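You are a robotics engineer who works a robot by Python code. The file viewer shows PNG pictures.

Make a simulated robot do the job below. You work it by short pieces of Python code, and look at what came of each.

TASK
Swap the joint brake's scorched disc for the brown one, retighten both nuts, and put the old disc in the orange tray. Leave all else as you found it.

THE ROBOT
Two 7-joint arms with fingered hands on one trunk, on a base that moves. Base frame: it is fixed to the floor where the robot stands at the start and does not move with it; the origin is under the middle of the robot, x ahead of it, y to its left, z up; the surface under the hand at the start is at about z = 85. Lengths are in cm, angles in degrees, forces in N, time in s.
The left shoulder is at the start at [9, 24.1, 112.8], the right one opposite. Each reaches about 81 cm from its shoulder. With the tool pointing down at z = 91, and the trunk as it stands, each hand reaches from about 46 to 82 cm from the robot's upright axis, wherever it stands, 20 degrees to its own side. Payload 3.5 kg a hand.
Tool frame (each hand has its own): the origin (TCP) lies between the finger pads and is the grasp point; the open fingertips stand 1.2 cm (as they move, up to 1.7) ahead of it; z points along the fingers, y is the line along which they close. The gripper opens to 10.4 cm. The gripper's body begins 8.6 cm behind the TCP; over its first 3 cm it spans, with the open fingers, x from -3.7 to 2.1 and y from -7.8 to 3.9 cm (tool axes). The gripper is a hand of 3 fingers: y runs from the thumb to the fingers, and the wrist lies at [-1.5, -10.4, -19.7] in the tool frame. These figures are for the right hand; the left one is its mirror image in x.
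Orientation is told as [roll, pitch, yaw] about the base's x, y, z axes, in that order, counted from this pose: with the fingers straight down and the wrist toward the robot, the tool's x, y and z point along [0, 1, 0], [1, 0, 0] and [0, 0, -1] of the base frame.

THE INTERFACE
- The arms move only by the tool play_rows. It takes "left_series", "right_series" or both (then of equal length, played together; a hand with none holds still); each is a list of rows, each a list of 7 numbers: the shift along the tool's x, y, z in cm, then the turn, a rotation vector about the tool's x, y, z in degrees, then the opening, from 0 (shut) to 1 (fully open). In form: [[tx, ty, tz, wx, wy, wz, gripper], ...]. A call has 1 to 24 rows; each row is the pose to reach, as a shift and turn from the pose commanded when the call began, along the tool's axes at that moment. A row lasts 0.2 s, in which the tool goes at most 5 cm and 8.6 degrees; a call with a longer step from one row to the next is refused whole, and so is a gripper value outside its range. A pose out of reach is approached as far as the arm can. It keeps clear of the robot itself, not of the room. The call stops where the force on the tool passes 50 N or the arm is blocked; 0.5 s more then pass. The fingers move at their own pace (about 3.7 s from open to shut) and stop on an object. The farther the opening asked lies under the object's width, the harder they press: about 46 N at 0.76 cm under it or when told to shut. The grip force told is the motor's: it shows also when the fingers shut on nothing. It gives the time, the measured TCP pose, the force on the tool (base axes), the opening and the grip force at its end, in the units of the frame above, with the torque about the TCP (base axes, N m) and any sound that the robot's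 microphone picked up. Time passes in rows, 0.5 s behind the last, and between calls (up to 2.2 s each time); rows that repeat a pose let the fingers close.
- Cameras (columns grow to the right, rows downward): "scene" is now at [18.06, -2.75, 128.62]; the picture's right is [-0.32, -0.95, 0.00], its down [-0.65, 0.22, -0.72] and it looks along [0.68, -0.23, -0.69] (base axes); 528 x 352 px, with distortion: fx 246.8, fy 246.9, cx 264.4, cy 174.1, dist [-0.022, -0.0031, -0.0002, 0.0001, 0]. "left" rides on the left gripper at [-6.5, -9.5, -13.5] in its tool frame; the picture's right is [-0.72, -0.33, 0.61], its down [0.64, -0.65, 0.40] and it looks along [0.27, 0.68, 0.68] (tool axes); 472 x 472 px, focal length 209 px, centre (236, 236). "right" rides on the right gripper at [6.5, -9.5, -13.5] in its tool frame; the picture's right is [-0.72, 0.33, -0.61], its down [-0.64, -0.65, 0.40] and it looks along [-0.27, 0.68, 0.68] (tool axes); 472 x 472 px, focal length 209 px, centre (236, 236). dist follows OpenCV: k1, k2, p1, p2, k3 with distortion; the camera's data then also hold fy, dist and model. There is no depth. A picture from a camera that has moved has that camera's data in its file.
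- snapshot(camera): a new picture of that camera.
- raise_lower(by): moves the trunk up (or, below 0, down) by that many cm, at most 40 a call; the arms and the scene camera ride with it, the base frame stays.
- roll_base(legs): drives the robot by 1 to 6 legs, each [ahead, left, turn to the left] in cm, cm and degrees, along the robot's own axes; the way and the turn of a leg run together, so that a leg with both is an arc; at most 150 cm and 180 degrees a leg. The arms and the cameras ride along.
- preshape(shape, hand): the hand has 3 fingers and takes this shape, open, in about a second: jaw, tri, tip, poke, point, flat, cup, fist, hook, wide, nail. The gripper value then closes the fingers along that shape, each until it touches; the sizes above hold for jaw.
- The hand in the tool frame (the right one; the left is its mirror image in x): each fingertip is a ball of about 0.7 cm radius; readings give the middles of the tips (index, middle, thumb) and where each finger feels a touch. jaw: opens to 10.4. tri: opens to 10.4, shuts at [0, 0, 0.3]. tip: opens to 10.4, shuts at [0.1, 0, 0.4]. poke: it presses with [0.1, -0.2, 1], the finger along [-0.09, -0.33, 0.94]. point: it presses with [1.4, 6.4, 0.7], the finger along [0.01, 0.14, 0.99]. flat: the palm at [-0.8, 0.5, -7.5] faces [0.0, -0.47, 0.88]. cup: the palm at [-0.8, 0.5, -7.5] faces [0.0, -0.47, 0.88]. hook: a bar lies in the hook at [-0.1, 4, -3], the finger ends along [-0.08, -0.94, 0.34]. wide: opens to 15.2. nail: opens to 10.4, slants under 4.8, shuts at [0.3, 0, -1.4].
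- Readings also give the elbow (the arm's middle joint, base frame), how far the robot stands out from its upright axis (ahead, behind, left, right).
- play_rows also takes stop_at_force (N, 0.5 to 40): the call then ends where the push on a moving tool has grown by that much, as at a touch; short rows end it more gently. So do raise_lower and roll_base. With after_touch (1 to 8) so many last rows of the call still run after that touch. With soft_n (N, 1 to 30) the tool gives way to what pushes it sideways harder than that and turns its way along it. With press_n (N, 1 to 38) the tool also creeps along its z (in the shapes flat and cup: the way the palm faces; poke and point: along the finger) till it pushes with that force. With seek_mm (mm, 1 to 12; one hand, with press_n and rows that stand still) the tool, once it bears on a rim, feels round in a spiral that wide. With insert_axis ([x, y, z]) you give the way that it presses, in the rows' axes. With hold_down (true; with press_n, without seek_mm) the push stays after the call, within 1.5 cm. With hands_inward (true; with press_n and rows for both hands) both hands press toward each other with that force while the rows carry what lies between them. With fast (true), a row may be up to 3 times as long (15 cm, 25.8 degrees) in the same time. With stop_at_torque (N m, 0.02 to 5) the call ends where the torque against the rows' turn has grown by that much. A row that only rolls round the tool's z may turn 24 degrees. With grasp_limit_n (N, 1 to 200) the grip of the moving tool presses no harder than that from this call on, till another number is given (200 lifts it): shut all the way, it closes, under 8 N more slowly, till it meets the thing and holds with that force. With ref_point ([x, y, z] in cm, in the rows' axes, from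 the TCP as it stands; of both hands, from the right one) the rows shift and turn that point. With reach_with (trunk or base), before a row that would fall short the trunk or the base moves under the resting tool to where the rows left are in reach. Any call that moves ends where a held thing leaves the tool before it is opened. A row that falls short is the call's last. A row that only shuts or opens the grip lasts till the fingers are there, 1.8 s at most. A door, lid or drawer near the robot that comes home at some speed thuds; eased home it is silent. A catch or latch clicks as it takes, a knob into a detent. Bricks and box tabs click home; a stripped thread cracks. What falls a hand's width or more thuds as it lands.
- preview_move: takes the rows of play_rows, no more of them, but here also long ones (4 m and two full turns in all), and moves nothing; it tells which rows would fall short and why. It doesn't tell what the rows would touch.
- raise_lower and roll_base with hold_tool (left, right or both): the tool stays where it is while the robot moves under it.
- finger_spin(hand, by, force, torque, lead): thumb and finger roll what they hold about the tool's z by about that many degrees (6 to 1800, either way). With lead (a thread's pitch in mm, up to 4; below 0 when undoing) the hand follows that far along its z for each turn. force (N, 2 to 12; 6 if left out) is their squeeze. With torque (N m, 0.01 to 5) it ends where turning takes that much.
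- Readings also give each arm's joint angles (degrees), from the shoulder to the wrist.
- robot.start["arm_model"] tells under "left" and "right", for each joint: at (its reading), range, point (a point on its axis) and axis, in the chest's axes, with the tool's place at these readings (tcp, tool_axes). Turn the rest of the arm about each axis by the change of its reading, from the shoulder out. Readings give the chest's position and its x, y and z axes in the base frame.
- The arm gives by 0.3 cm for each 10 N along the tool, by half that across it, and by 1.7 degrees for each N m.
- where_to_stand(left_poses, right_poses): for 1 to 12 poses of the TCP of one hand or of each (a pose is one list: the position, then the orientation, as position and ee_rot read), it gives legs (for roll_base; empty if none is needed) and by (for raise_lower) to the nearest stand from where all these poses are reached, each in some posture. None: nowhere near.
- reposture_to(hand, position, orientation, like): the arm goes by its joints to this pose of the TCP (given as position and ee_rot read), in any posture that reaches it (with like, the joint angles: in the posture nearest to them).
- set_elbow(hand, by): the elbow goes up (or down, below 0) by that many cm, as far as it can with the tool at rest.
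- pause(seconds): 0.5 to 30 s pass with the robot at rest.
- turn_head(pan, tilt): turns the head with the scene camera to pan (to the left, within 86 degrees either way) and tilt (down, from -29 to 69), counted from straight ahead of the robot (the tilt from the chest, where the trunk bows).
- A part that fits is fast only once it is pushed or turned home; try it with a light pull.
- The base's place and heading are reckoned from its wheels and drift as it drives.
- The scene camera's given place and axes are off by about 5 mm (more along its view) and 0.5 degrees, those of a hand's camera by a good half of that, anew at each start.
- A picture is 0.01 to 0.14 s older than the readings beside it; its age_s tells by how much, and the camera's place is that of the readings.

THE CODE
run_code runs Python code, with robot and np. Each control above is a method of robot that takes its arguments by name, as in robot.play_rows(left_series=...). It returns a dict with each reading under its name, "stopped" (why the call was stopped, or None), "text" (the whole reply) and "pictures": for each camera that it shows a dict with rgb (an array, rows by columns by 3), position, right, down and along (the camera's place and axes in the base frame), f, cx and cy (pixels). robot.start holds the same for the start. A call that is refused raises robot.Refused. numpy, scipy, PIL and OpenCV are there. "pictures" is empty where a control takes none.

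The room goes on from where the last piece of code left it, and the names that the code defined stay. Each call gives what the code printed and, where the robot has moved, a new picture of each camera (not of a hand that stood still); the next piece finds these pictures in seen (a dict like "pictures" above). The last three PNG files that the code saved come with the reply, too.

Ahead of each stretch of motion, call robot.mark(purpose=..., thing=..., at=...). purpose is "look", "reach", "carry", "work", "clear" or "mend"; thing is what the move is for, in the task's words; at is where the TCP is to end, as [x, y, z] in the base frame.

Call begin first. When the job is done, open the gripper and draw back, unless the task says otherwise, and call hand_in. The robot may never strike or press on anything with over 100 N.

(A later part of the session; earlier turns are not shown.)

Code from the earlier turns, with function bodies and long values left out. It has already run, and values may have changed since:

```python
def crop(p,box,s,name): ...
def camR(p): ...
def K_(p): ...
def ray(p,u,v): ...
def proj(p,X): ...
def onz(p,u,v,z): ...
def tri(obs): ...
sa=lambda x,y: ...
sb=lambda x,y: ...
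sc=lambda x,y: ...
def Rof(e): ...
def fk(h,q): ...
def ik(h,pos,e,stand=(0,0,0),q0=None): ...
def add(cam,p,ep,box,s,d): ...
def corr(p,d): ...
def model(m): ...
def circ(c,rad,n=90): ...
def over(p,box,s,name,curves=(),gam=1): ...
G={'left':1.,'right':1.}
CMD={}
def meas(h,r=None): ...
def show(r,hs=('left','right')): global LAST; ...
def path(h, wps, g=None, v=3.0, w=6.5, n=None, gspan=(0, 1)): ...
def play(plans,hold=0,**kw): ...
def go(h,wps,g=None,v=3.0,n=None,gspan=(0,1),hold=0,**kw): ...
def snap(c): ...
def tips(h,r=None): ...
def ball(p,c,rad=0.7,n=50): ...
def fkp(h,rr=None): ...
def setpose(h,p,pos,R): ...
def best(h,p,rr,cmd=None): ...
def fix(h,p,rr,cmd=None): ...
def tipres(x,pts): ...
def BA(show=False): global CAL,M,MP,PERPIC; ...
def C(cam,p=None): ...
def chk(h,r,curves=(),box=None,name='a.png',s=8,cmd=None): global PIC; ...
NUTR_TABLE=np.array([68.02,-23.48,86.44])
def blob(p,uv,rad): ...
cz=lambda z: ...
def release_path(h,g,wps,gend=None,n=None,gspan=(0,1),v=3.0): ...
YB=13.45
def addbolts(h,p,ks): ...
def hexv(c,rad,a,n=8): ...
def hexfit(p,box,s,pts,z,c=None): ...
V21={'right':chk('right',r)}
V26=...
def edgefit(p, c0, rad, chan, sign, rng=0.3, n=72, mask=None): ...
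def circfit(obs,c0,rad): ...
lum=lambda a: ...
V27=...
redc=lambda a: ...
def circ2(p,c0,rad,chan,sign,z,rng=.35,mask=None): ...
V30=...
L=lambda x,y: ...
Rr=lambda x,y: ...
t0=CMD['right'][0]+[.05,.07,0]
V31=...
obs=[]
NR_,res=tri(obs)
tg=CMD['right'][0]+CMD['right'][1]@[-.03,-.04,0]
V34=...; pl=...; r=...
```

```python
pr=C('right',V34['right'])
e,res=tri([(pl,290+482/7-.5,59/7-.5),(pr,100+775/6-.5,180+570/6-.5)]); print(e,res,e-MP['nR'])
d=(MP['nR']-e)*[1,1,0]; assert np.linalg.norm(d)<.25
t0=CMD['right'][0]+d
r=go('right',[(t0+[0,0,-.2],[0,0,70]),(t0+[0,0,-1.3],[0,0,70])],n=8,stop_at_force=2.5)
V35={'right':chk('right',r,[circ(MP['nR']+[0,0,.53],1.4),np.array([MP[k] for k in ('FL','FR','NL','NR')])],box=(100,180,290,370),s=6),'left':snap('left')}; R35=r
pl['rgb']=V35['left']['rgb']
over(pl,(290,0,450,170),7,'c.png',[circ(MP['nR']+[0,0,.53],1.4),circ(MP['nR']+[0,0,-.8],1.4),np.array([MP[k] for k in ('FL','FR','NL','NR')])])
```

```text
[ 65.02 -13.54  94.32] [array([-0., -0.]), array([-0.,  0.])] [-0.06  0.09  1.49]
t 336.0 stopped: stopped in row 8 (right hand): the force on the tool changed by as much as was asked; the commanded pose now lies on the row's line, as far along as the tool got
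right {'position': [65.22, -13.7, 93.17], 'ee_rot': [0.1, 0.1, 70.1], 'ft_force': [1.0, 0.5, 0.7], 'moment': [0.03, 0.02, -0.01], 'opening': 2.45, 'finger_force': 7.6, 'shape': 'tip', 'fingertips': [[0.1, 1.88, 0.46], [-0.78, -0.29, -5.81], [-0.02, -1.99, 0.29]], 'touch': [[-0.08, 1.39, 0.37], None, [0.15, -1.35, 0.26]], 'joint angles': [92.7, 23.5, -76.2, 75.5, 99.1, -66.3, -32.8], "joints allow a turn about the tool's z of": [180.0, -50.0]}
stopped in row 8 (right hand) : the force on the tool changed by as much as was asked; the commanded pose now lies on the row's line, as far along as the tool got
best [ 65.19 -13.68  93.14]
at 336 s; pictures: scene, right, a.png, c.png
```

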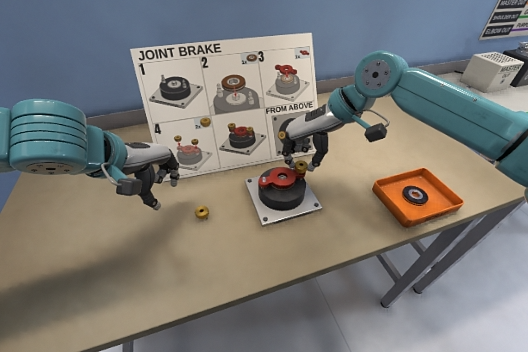

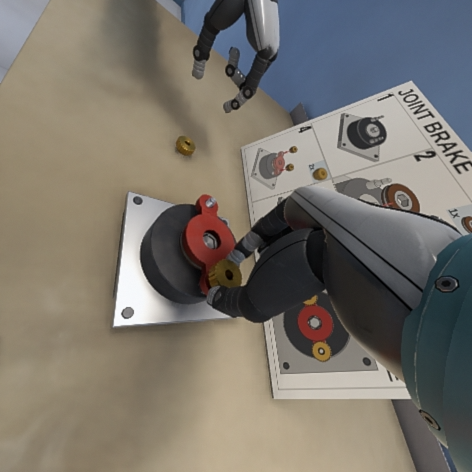

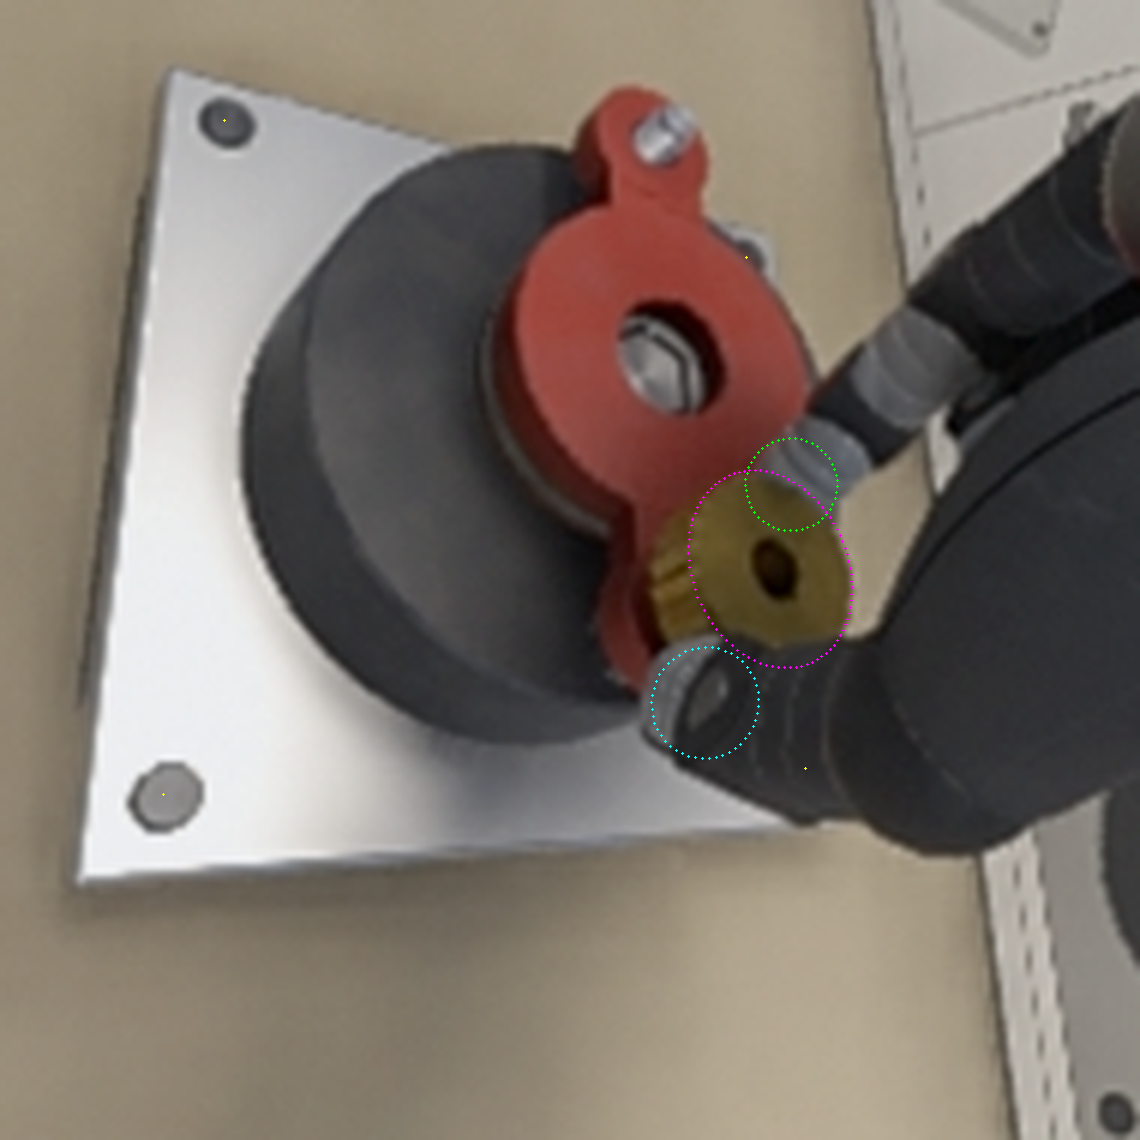

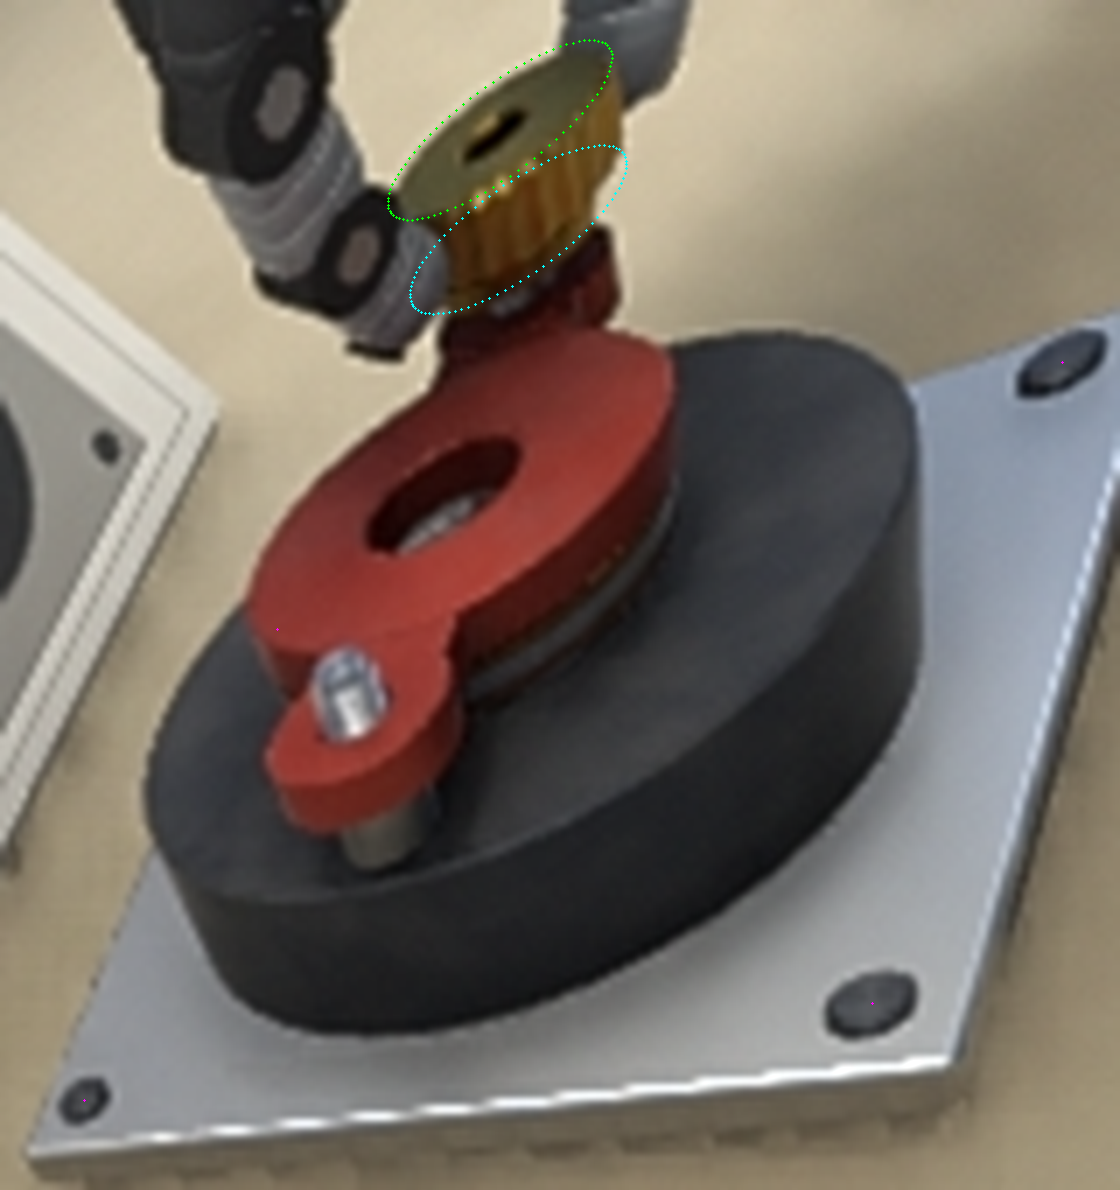

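```python
robot.mark(purpose='work',thing='right nut',at=[65.1,-13.63,92.7])
rows=[[0,0,0,0,0,a,.15] for a in (0,6,16,30,46,62,78,94,110,124,134,140)]
r=robot.play_rows(right_series=rows,press_n=2.5,stop_at_torque=.2,ref_point=[.07,0,0]); show(r,['right'])
def look(h,r,k,dz):
    o='left' if h=='right' else 'right'
    V={h:chk(h,r,[circ(MP[k]+[0,0,dz],1.4),np.array([MP[k] for k in ('FL','FR','NL','NR')])]),o:snap(o)}
    po=dict(OBSCAM); po['rgb']=V[o]['rgb']; u,v=proj(po,MP[k])[0]; u,v=int(u),int(v)
    over(po,(max(0,u-45),max(0,v-30),u+45,v+55),12,'c.png',[circ(MP[k],1.4),circ(MP[k]+[0,0,.5],1.4),np.array([MP[k]+[0,0,z] for z in np.arange(0,.6,.1)])],gam=.8)
    return V
OBSCAM=dict(C('left',V30['left']))
V36=look('right',r,'nR',.45)
```

```text
t 338.8 stopped: None
right {'position': [64.9, -13.69, 93.09], 'ee_rot': [0.1, -0.1, -69.9], 'ft_force': [0.5, 1.2, 0.9], 'moment': [0.03, -0.01, 0.03], 'opening': 2.49, 'finger_force': 7.9, 'shape': 'tip', 'fingertips': [[0.09, 1.79, 0.36], [-0.78, -0.29, -5.81], [0.12, -1.99, 0.22]], 'touch': [[0.04, 1.38, 0.38], None, [0.21, -1.47, 0.23]], 'joint angles': [97.1, -0.9, -84.5, 70.4, 53.6, -116.4, 122.3], "joints allow a turn about the tool's z of": [40.0, -190.0]}
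best [ 64.96 -13.76  93.05]
at 339 s; pictures: scene, right, a.png, c.png
```

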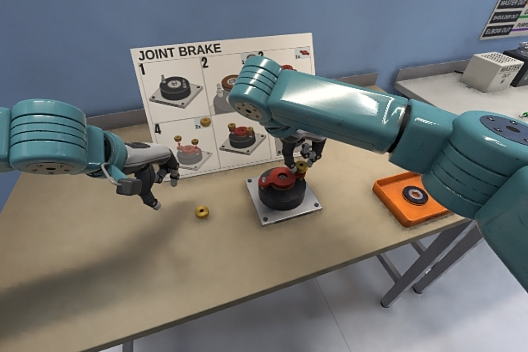

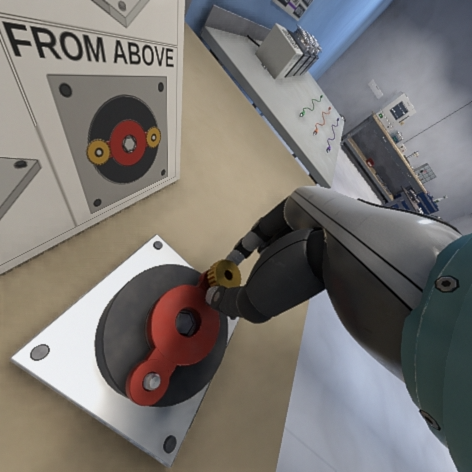

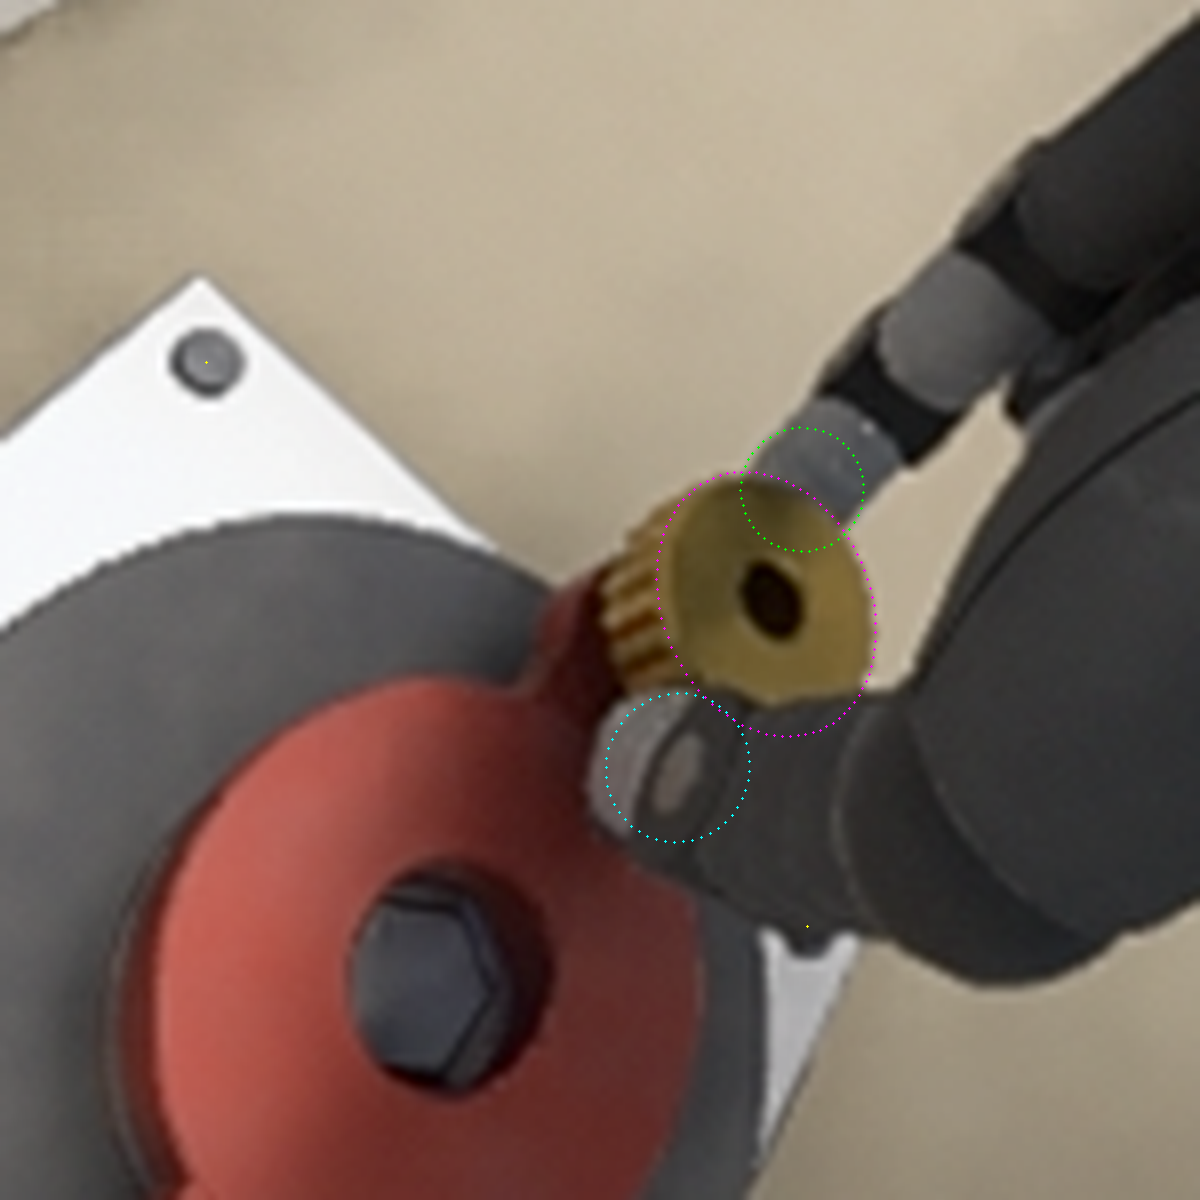

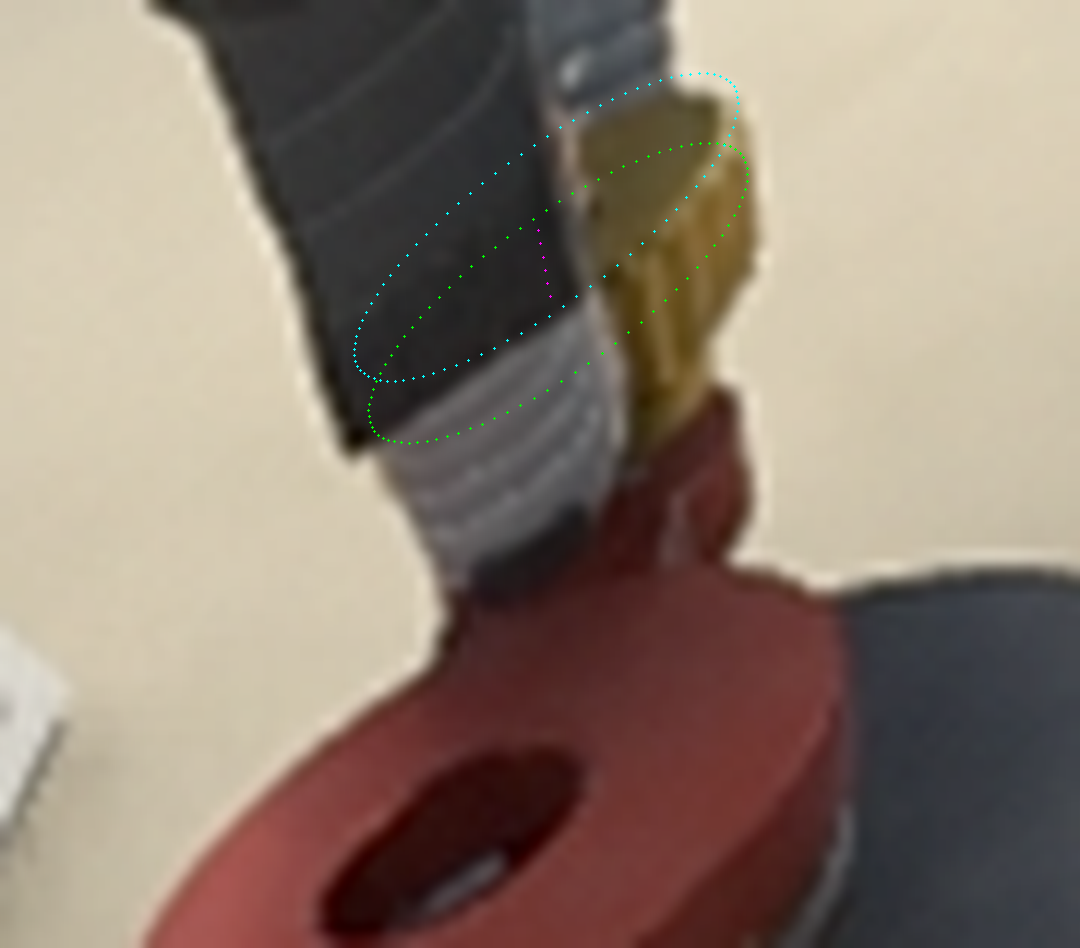

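```python
r=robot.finger_spin(hand='right',by=1700,force=10,lead=1.25,torque=0.2); show(r,['right'])
V37=look('right',r,'nR',.1)
```

```text
t 425.7 stopped: None
right {'position': [66.51, -15.41, 90.32], 'ee_rot': [0.4, 0.4, -5.5], 'ft_force': [0.7, 0.2, 0.2], 'mean force': [0.33, -2.49, 1.31], 'moment': [0.0, 0.01, -0.03], 'opening': 5.23, 'finger_force': 0.1, 'shape': 'tip', 'fingertips': [[-0.05, 3.25, 0.33], [-0.89, -0.41, -4.69], [-0.02, -3.49, 0.27]], 'joint angles': [76.4, 18.2, -63.0, 94.8, 35.1, -89.8, 57.0]}
fingers rolled : 1314.0
strokes : 31
best [ 66.51 -15.45  90.28]
at 426 s; pictures: scene, right, a.png, c.png
```

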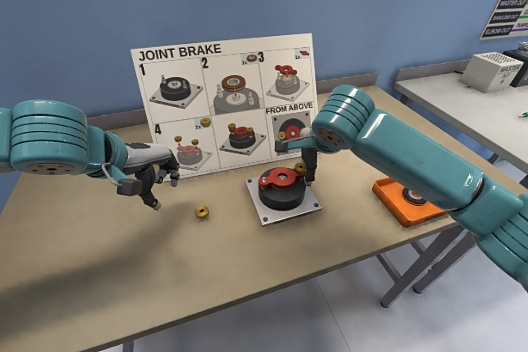

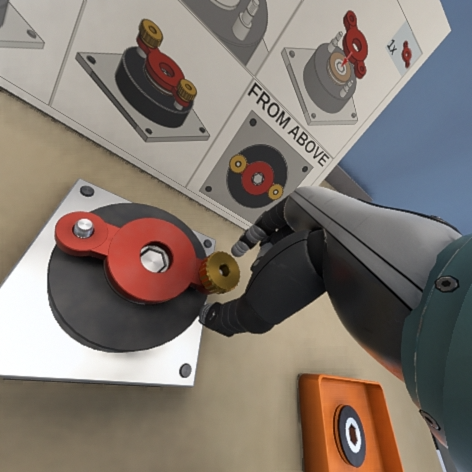

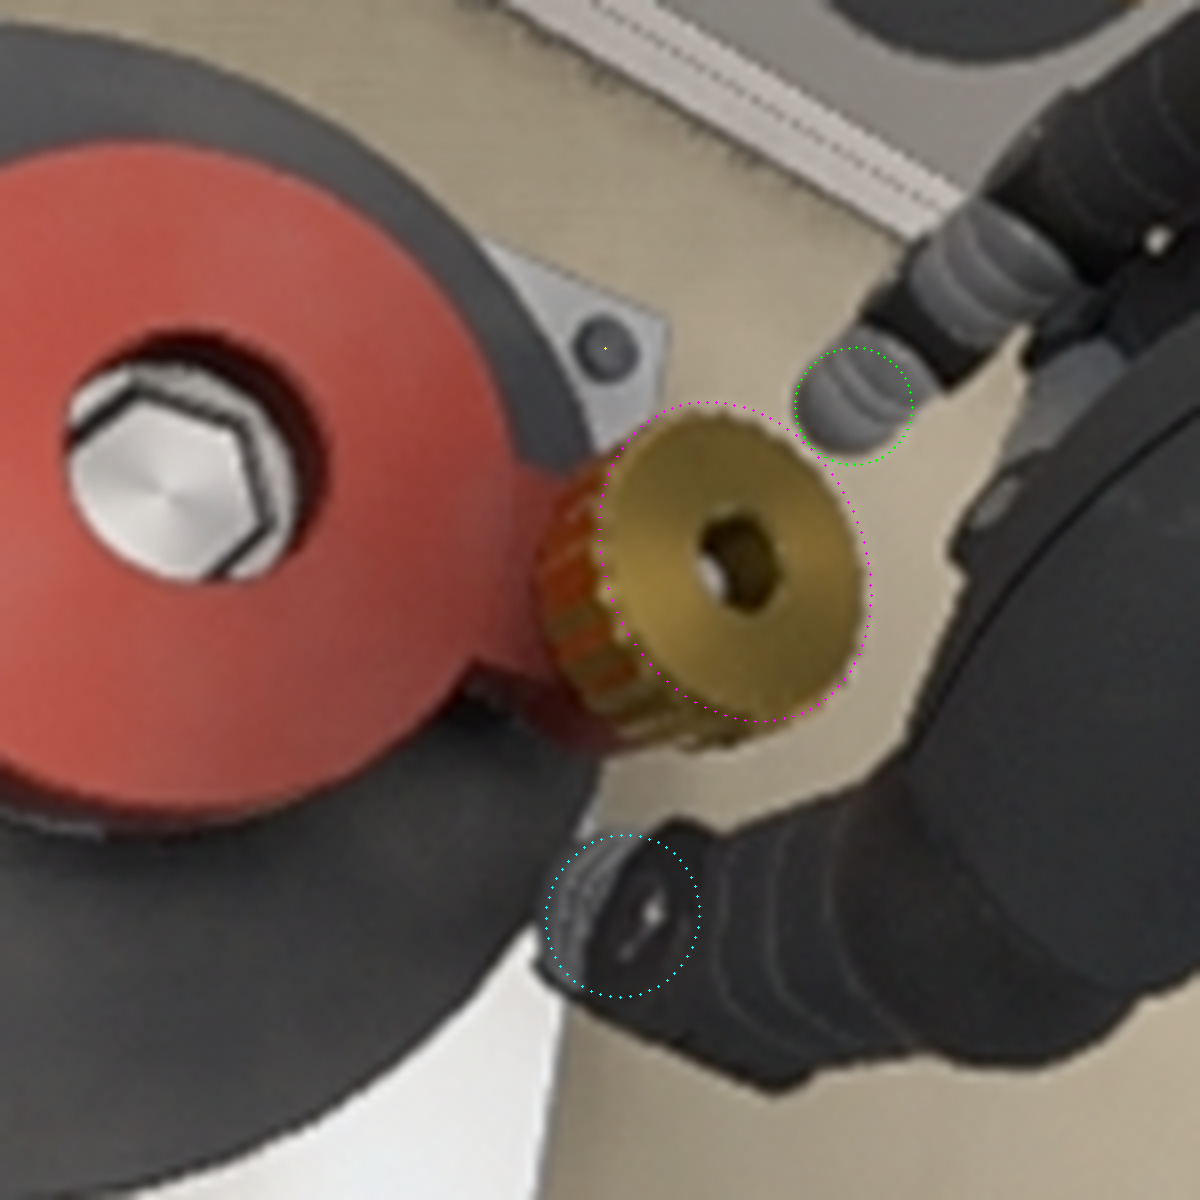

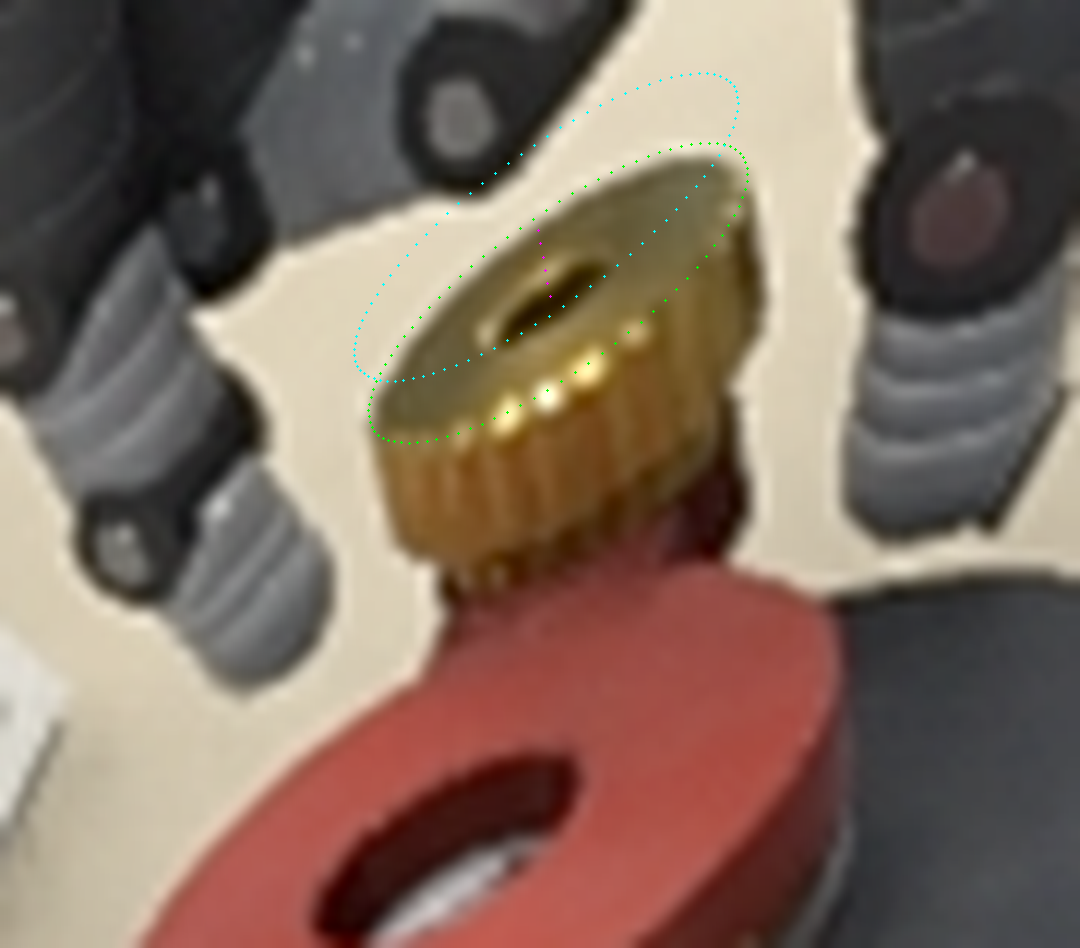

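```python
print(r['text'][-200:])
CMD['right']=(V37['right']['fixed'][0],meas('right')[1]); G['right']=.5
robot.mark(purpose='mend',thing='right nut',at=[65.1,-13.63,92.6])
r=go('right',[([66.0,-15.4,92.2],[0,0,0]),([65.11,-13.63,92.6],[0,0,20])],g=.46,n=7,stop_at_force=6)
V38=look('right',r,'nR',0)
```

```text
.9, 38.0]
chest position: [15.96, -1.16, 113.46]
chest axes: [[0.966, -0.1743, -0.1911], [0.1776, 0.9841, 0.0], [0.1881, -0.034, 0.9816]]
head pan, tilt: [4.9, 44.0]
fingers rolled: 1314.0
strokes: 31
t 427.9 stopped: None
right {'position': [65.16, -13.75, 92.65], 'ee_rot': [-0.1, -0.1, 20.0], 'ft_force': [-0.4, 0.1, -0.3], 'moment': [0.0, 0.0, 0.0], 'opening': 4.8, 'finger_force': 0.1, 'shape': 'tip', 'fingertips': [[0.07, 3.07, 0.36], [-0.89, -0.41, -4.69], [-0.02, -3.17, 0.28]], 'joint angles': [77.6, 21.7, -60.3, 97.2, 48.6, -80.8, 33.2], "joints allow a turn about the tool's z of": [130.0, -100.0]}
best [ 65.18 -13.69  92.58]
at 428 s; pictures: scene, right, a.png, c.png
```

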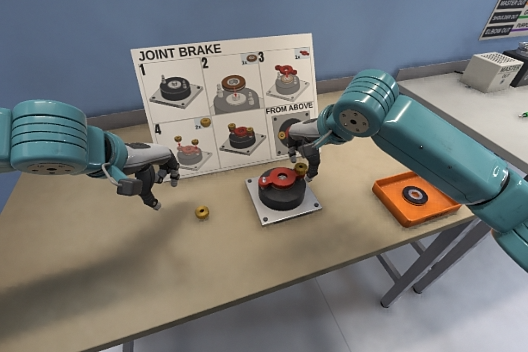

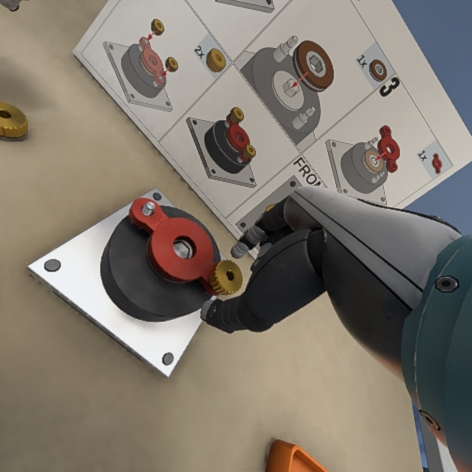

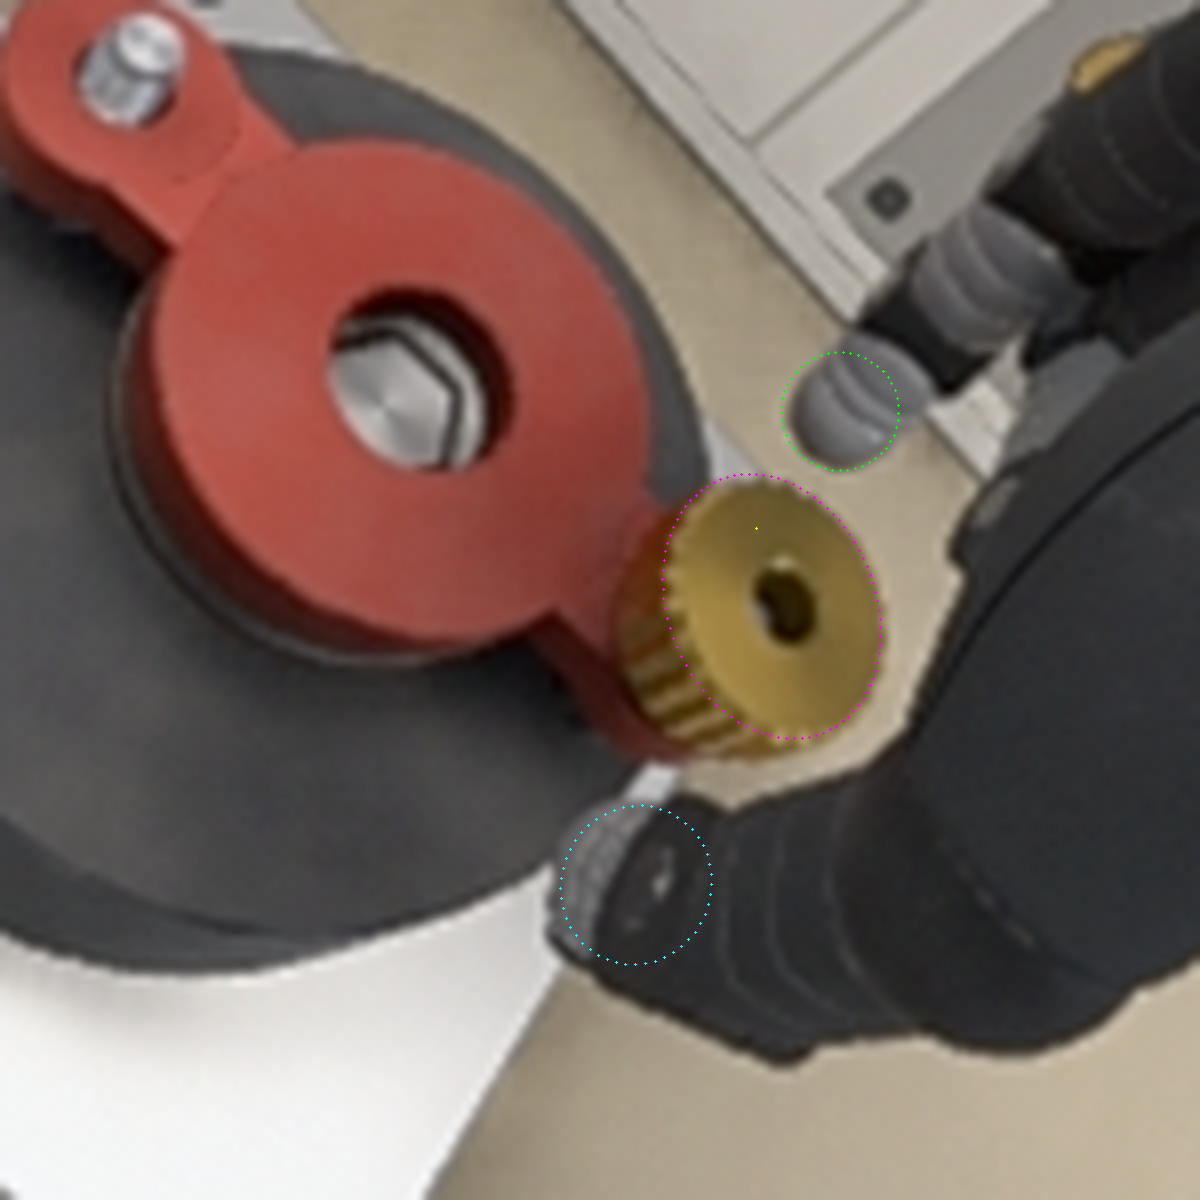

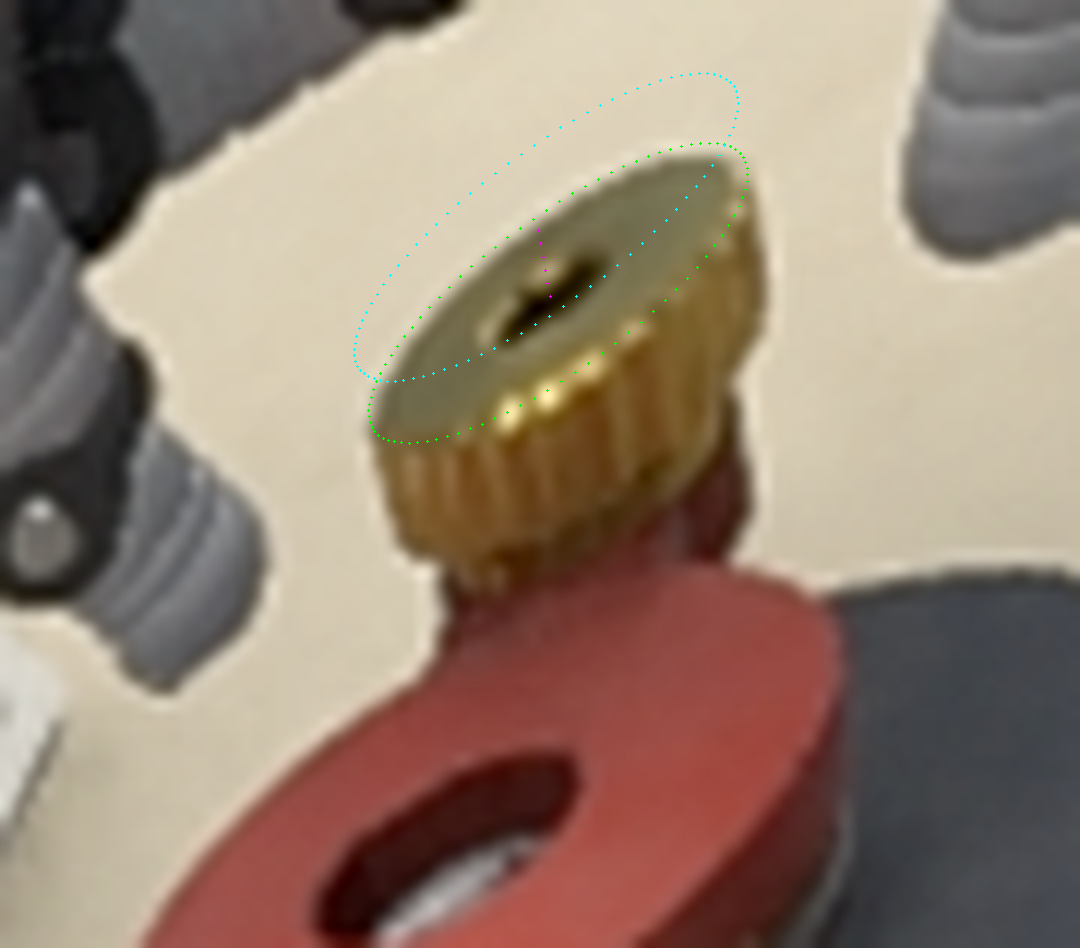

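```python
robot.mark(purpose='work',thing='right nut',at=[65.1,-13.65,92.6])
r=go('right',[(CMD['right'][0]+[-.05,0,0],[0,0,20])],g=0.1,n=1,hold=2,grasp_limit_n=20)
rows=[[0,0,0.125*a/360,0,0,a,.1] for a in np.arange(1,21)*4.]
r=robot.play_rows(right_series=rows,stop_at_torque=.25); show(r,['right'])
V39=look('right',r,'nR',0)
```

```text
t 429.7 stopped: None
right {'position': [65.07, -13.53, 92.68], 'ee_rot': [-0.1, -0.1, 20.0], 'ft_force': [2.3, 1.2, 0.4], 'mean force': [2.57, 0.42, -0.14], 'moment': [0.01, 0.03, 0.01], 'opening': 2.14, 'finger_force': 19.7, 'shape': 'tip', 'fingertips': [[-0.01, 1.83, 0.45], [-0.9, -0.43, -5.59], [-0.13, -1.93, 0.27]], 'touch': [[-0.04, 1.37, 0.4], None, [0.04, -1.49, 0.28]], 'joint angles': [77.5, 21.7, -60.3, 97.4, 48.5, -80.8, 33.3], "joints allow a turn about the tool's z of": [130.0, -100.0]}
t 435.4 stopped: None
right {'position': [65.95, -13.44, 93.1], 'ee_rot': [1.0, -0.3, -60.0], 'ft_force': [26.3, 5.5, 4.6], 'moment': [0.01, -0.07, 0.09], 'opening': 1.26, 'finger_force': 7.1, 'shape': 'tip', 'fingertips': [[0.22, 1.22, 0.37], [-0.82, -0.19, -5.83], [0.97, -0.45, 0.02]], 'touch': [[-0.04, 0.87, 0.38], None, [0.62, -0.4, 0.12]], 'joint angles': [93.3, 1.6, -80.0, 75.5, 45.2, -114.1, 112.8], "joints allow a turn about the tool's z of": [50.0, -180.0]}
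best [ 65.9  -13.49  93.06]
at 435 s; pictures: scene, right, a.png, c.png
```

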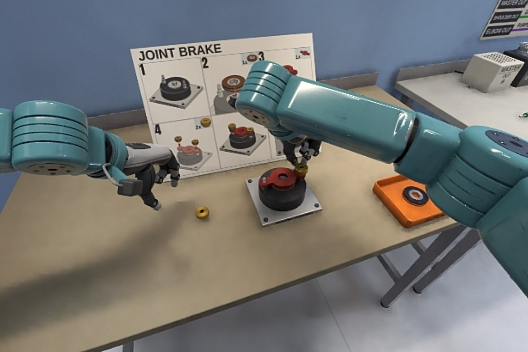

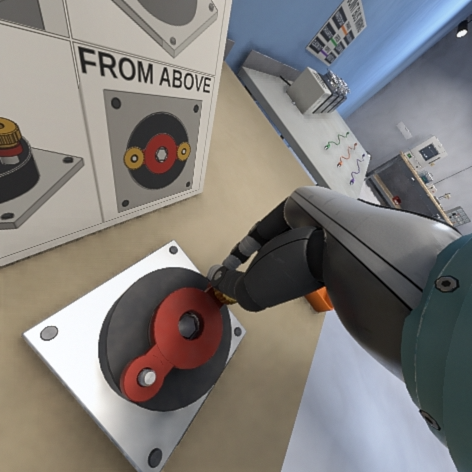

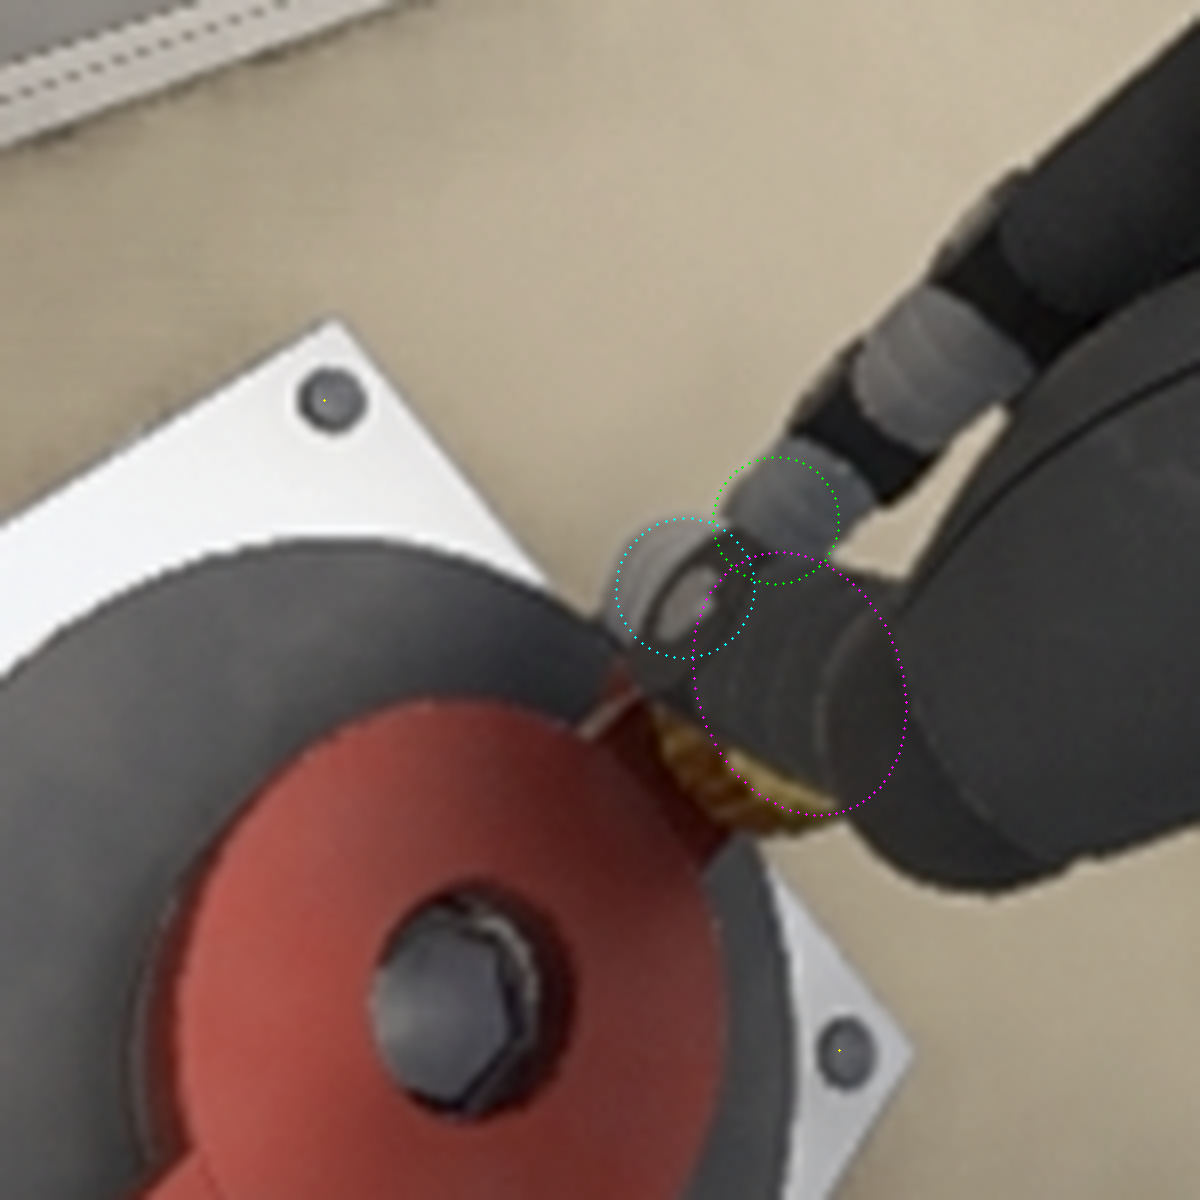

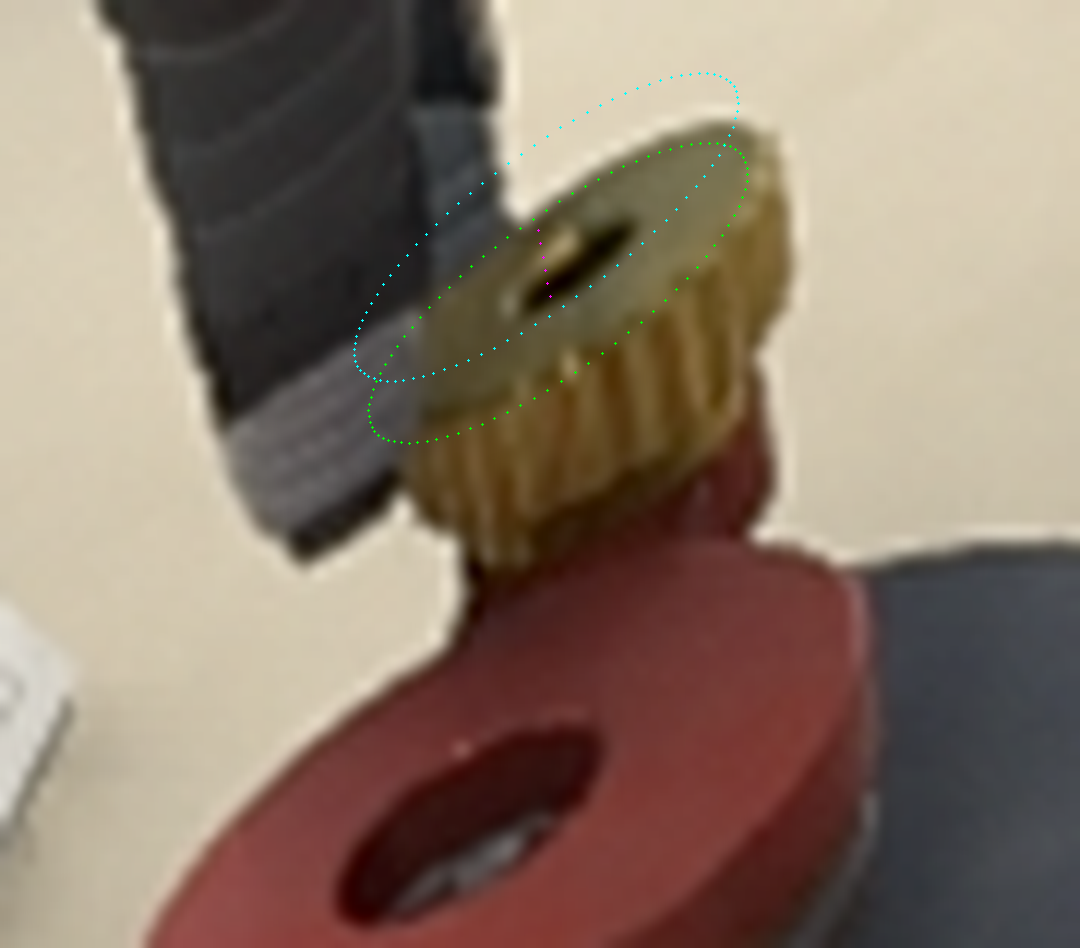

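```python
CMD['right']=(np.array([65.1,-13.63,92.58]),Rof([0,0,-60])); G['right']=.1
robot.mark(purpose='mend',thing='right nut',at=[65.1,-13.63,95.0])
r=go('right',[([66.5,-13.3,93.2],[0,0,-60]),([66.5,-13.3,95.0],[0,0,-48]),([65.1,-13.63,95.2],[0,0,15])],g=.45,n=16,gspan=(.3,1))
r=robot.preshape(shape='tri',hand='right'); show(r,['right']); G['right']=1.
V40=look('right',r,'nR',0)
```

```text
t 436.6 stopped: stopped in row 4 (right hand): the held thing left the tool; the commanded pose is now the measured one
right {'position': [66.54, -13.3, 94.82], 'ee_rot': [0.0, -0.5, -51.0], 'ft_force': [0.1, 0.4, -0.5], 'moment': [0.03, 0.01, 0.01], 'opening': 0.91, 'finger_force': 0.0, 'shape': 'tip', 'fingertips': [[0.04, 1.16, 0.4], [-0.93, -0.41, -4.73], [-0.05, -1.29, 0.29]], 'joint angles': [102.5, 3.5, -89.2, 77.0, 56.1, -105.3, 108.9], "joints allow a turn about the tool's z of": [50.0, -160.0]}
stopped in row 4 (right hand) : the held thing left the tool; the commanded pose is now the measured one
t 437.5 stopped: None
right {'position': [66.53, -13.29, 94.84], 'ee_rot': [0.1, -0.3, -51.0], 'ft_force': [-0.6, 0.4, -0.1], 'moment': [0.0, -0.01, 0.03], 'opening': 9.5, 'finger_force': 0.0, 'shape': 'tri', 'fingertips': [[0.74, 5.79, 0.26], [-1.0, 5.4, 0.4], [0.0, -5.83, 0.21]], 'joint angles': [102.5, 3.5, -89.1, 76.9, 56.1, -105.4, 108.9]}
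best [ 66.53 -13.26  94.76]
at 438 s; pictures: scene, right, a.png, c.png
```

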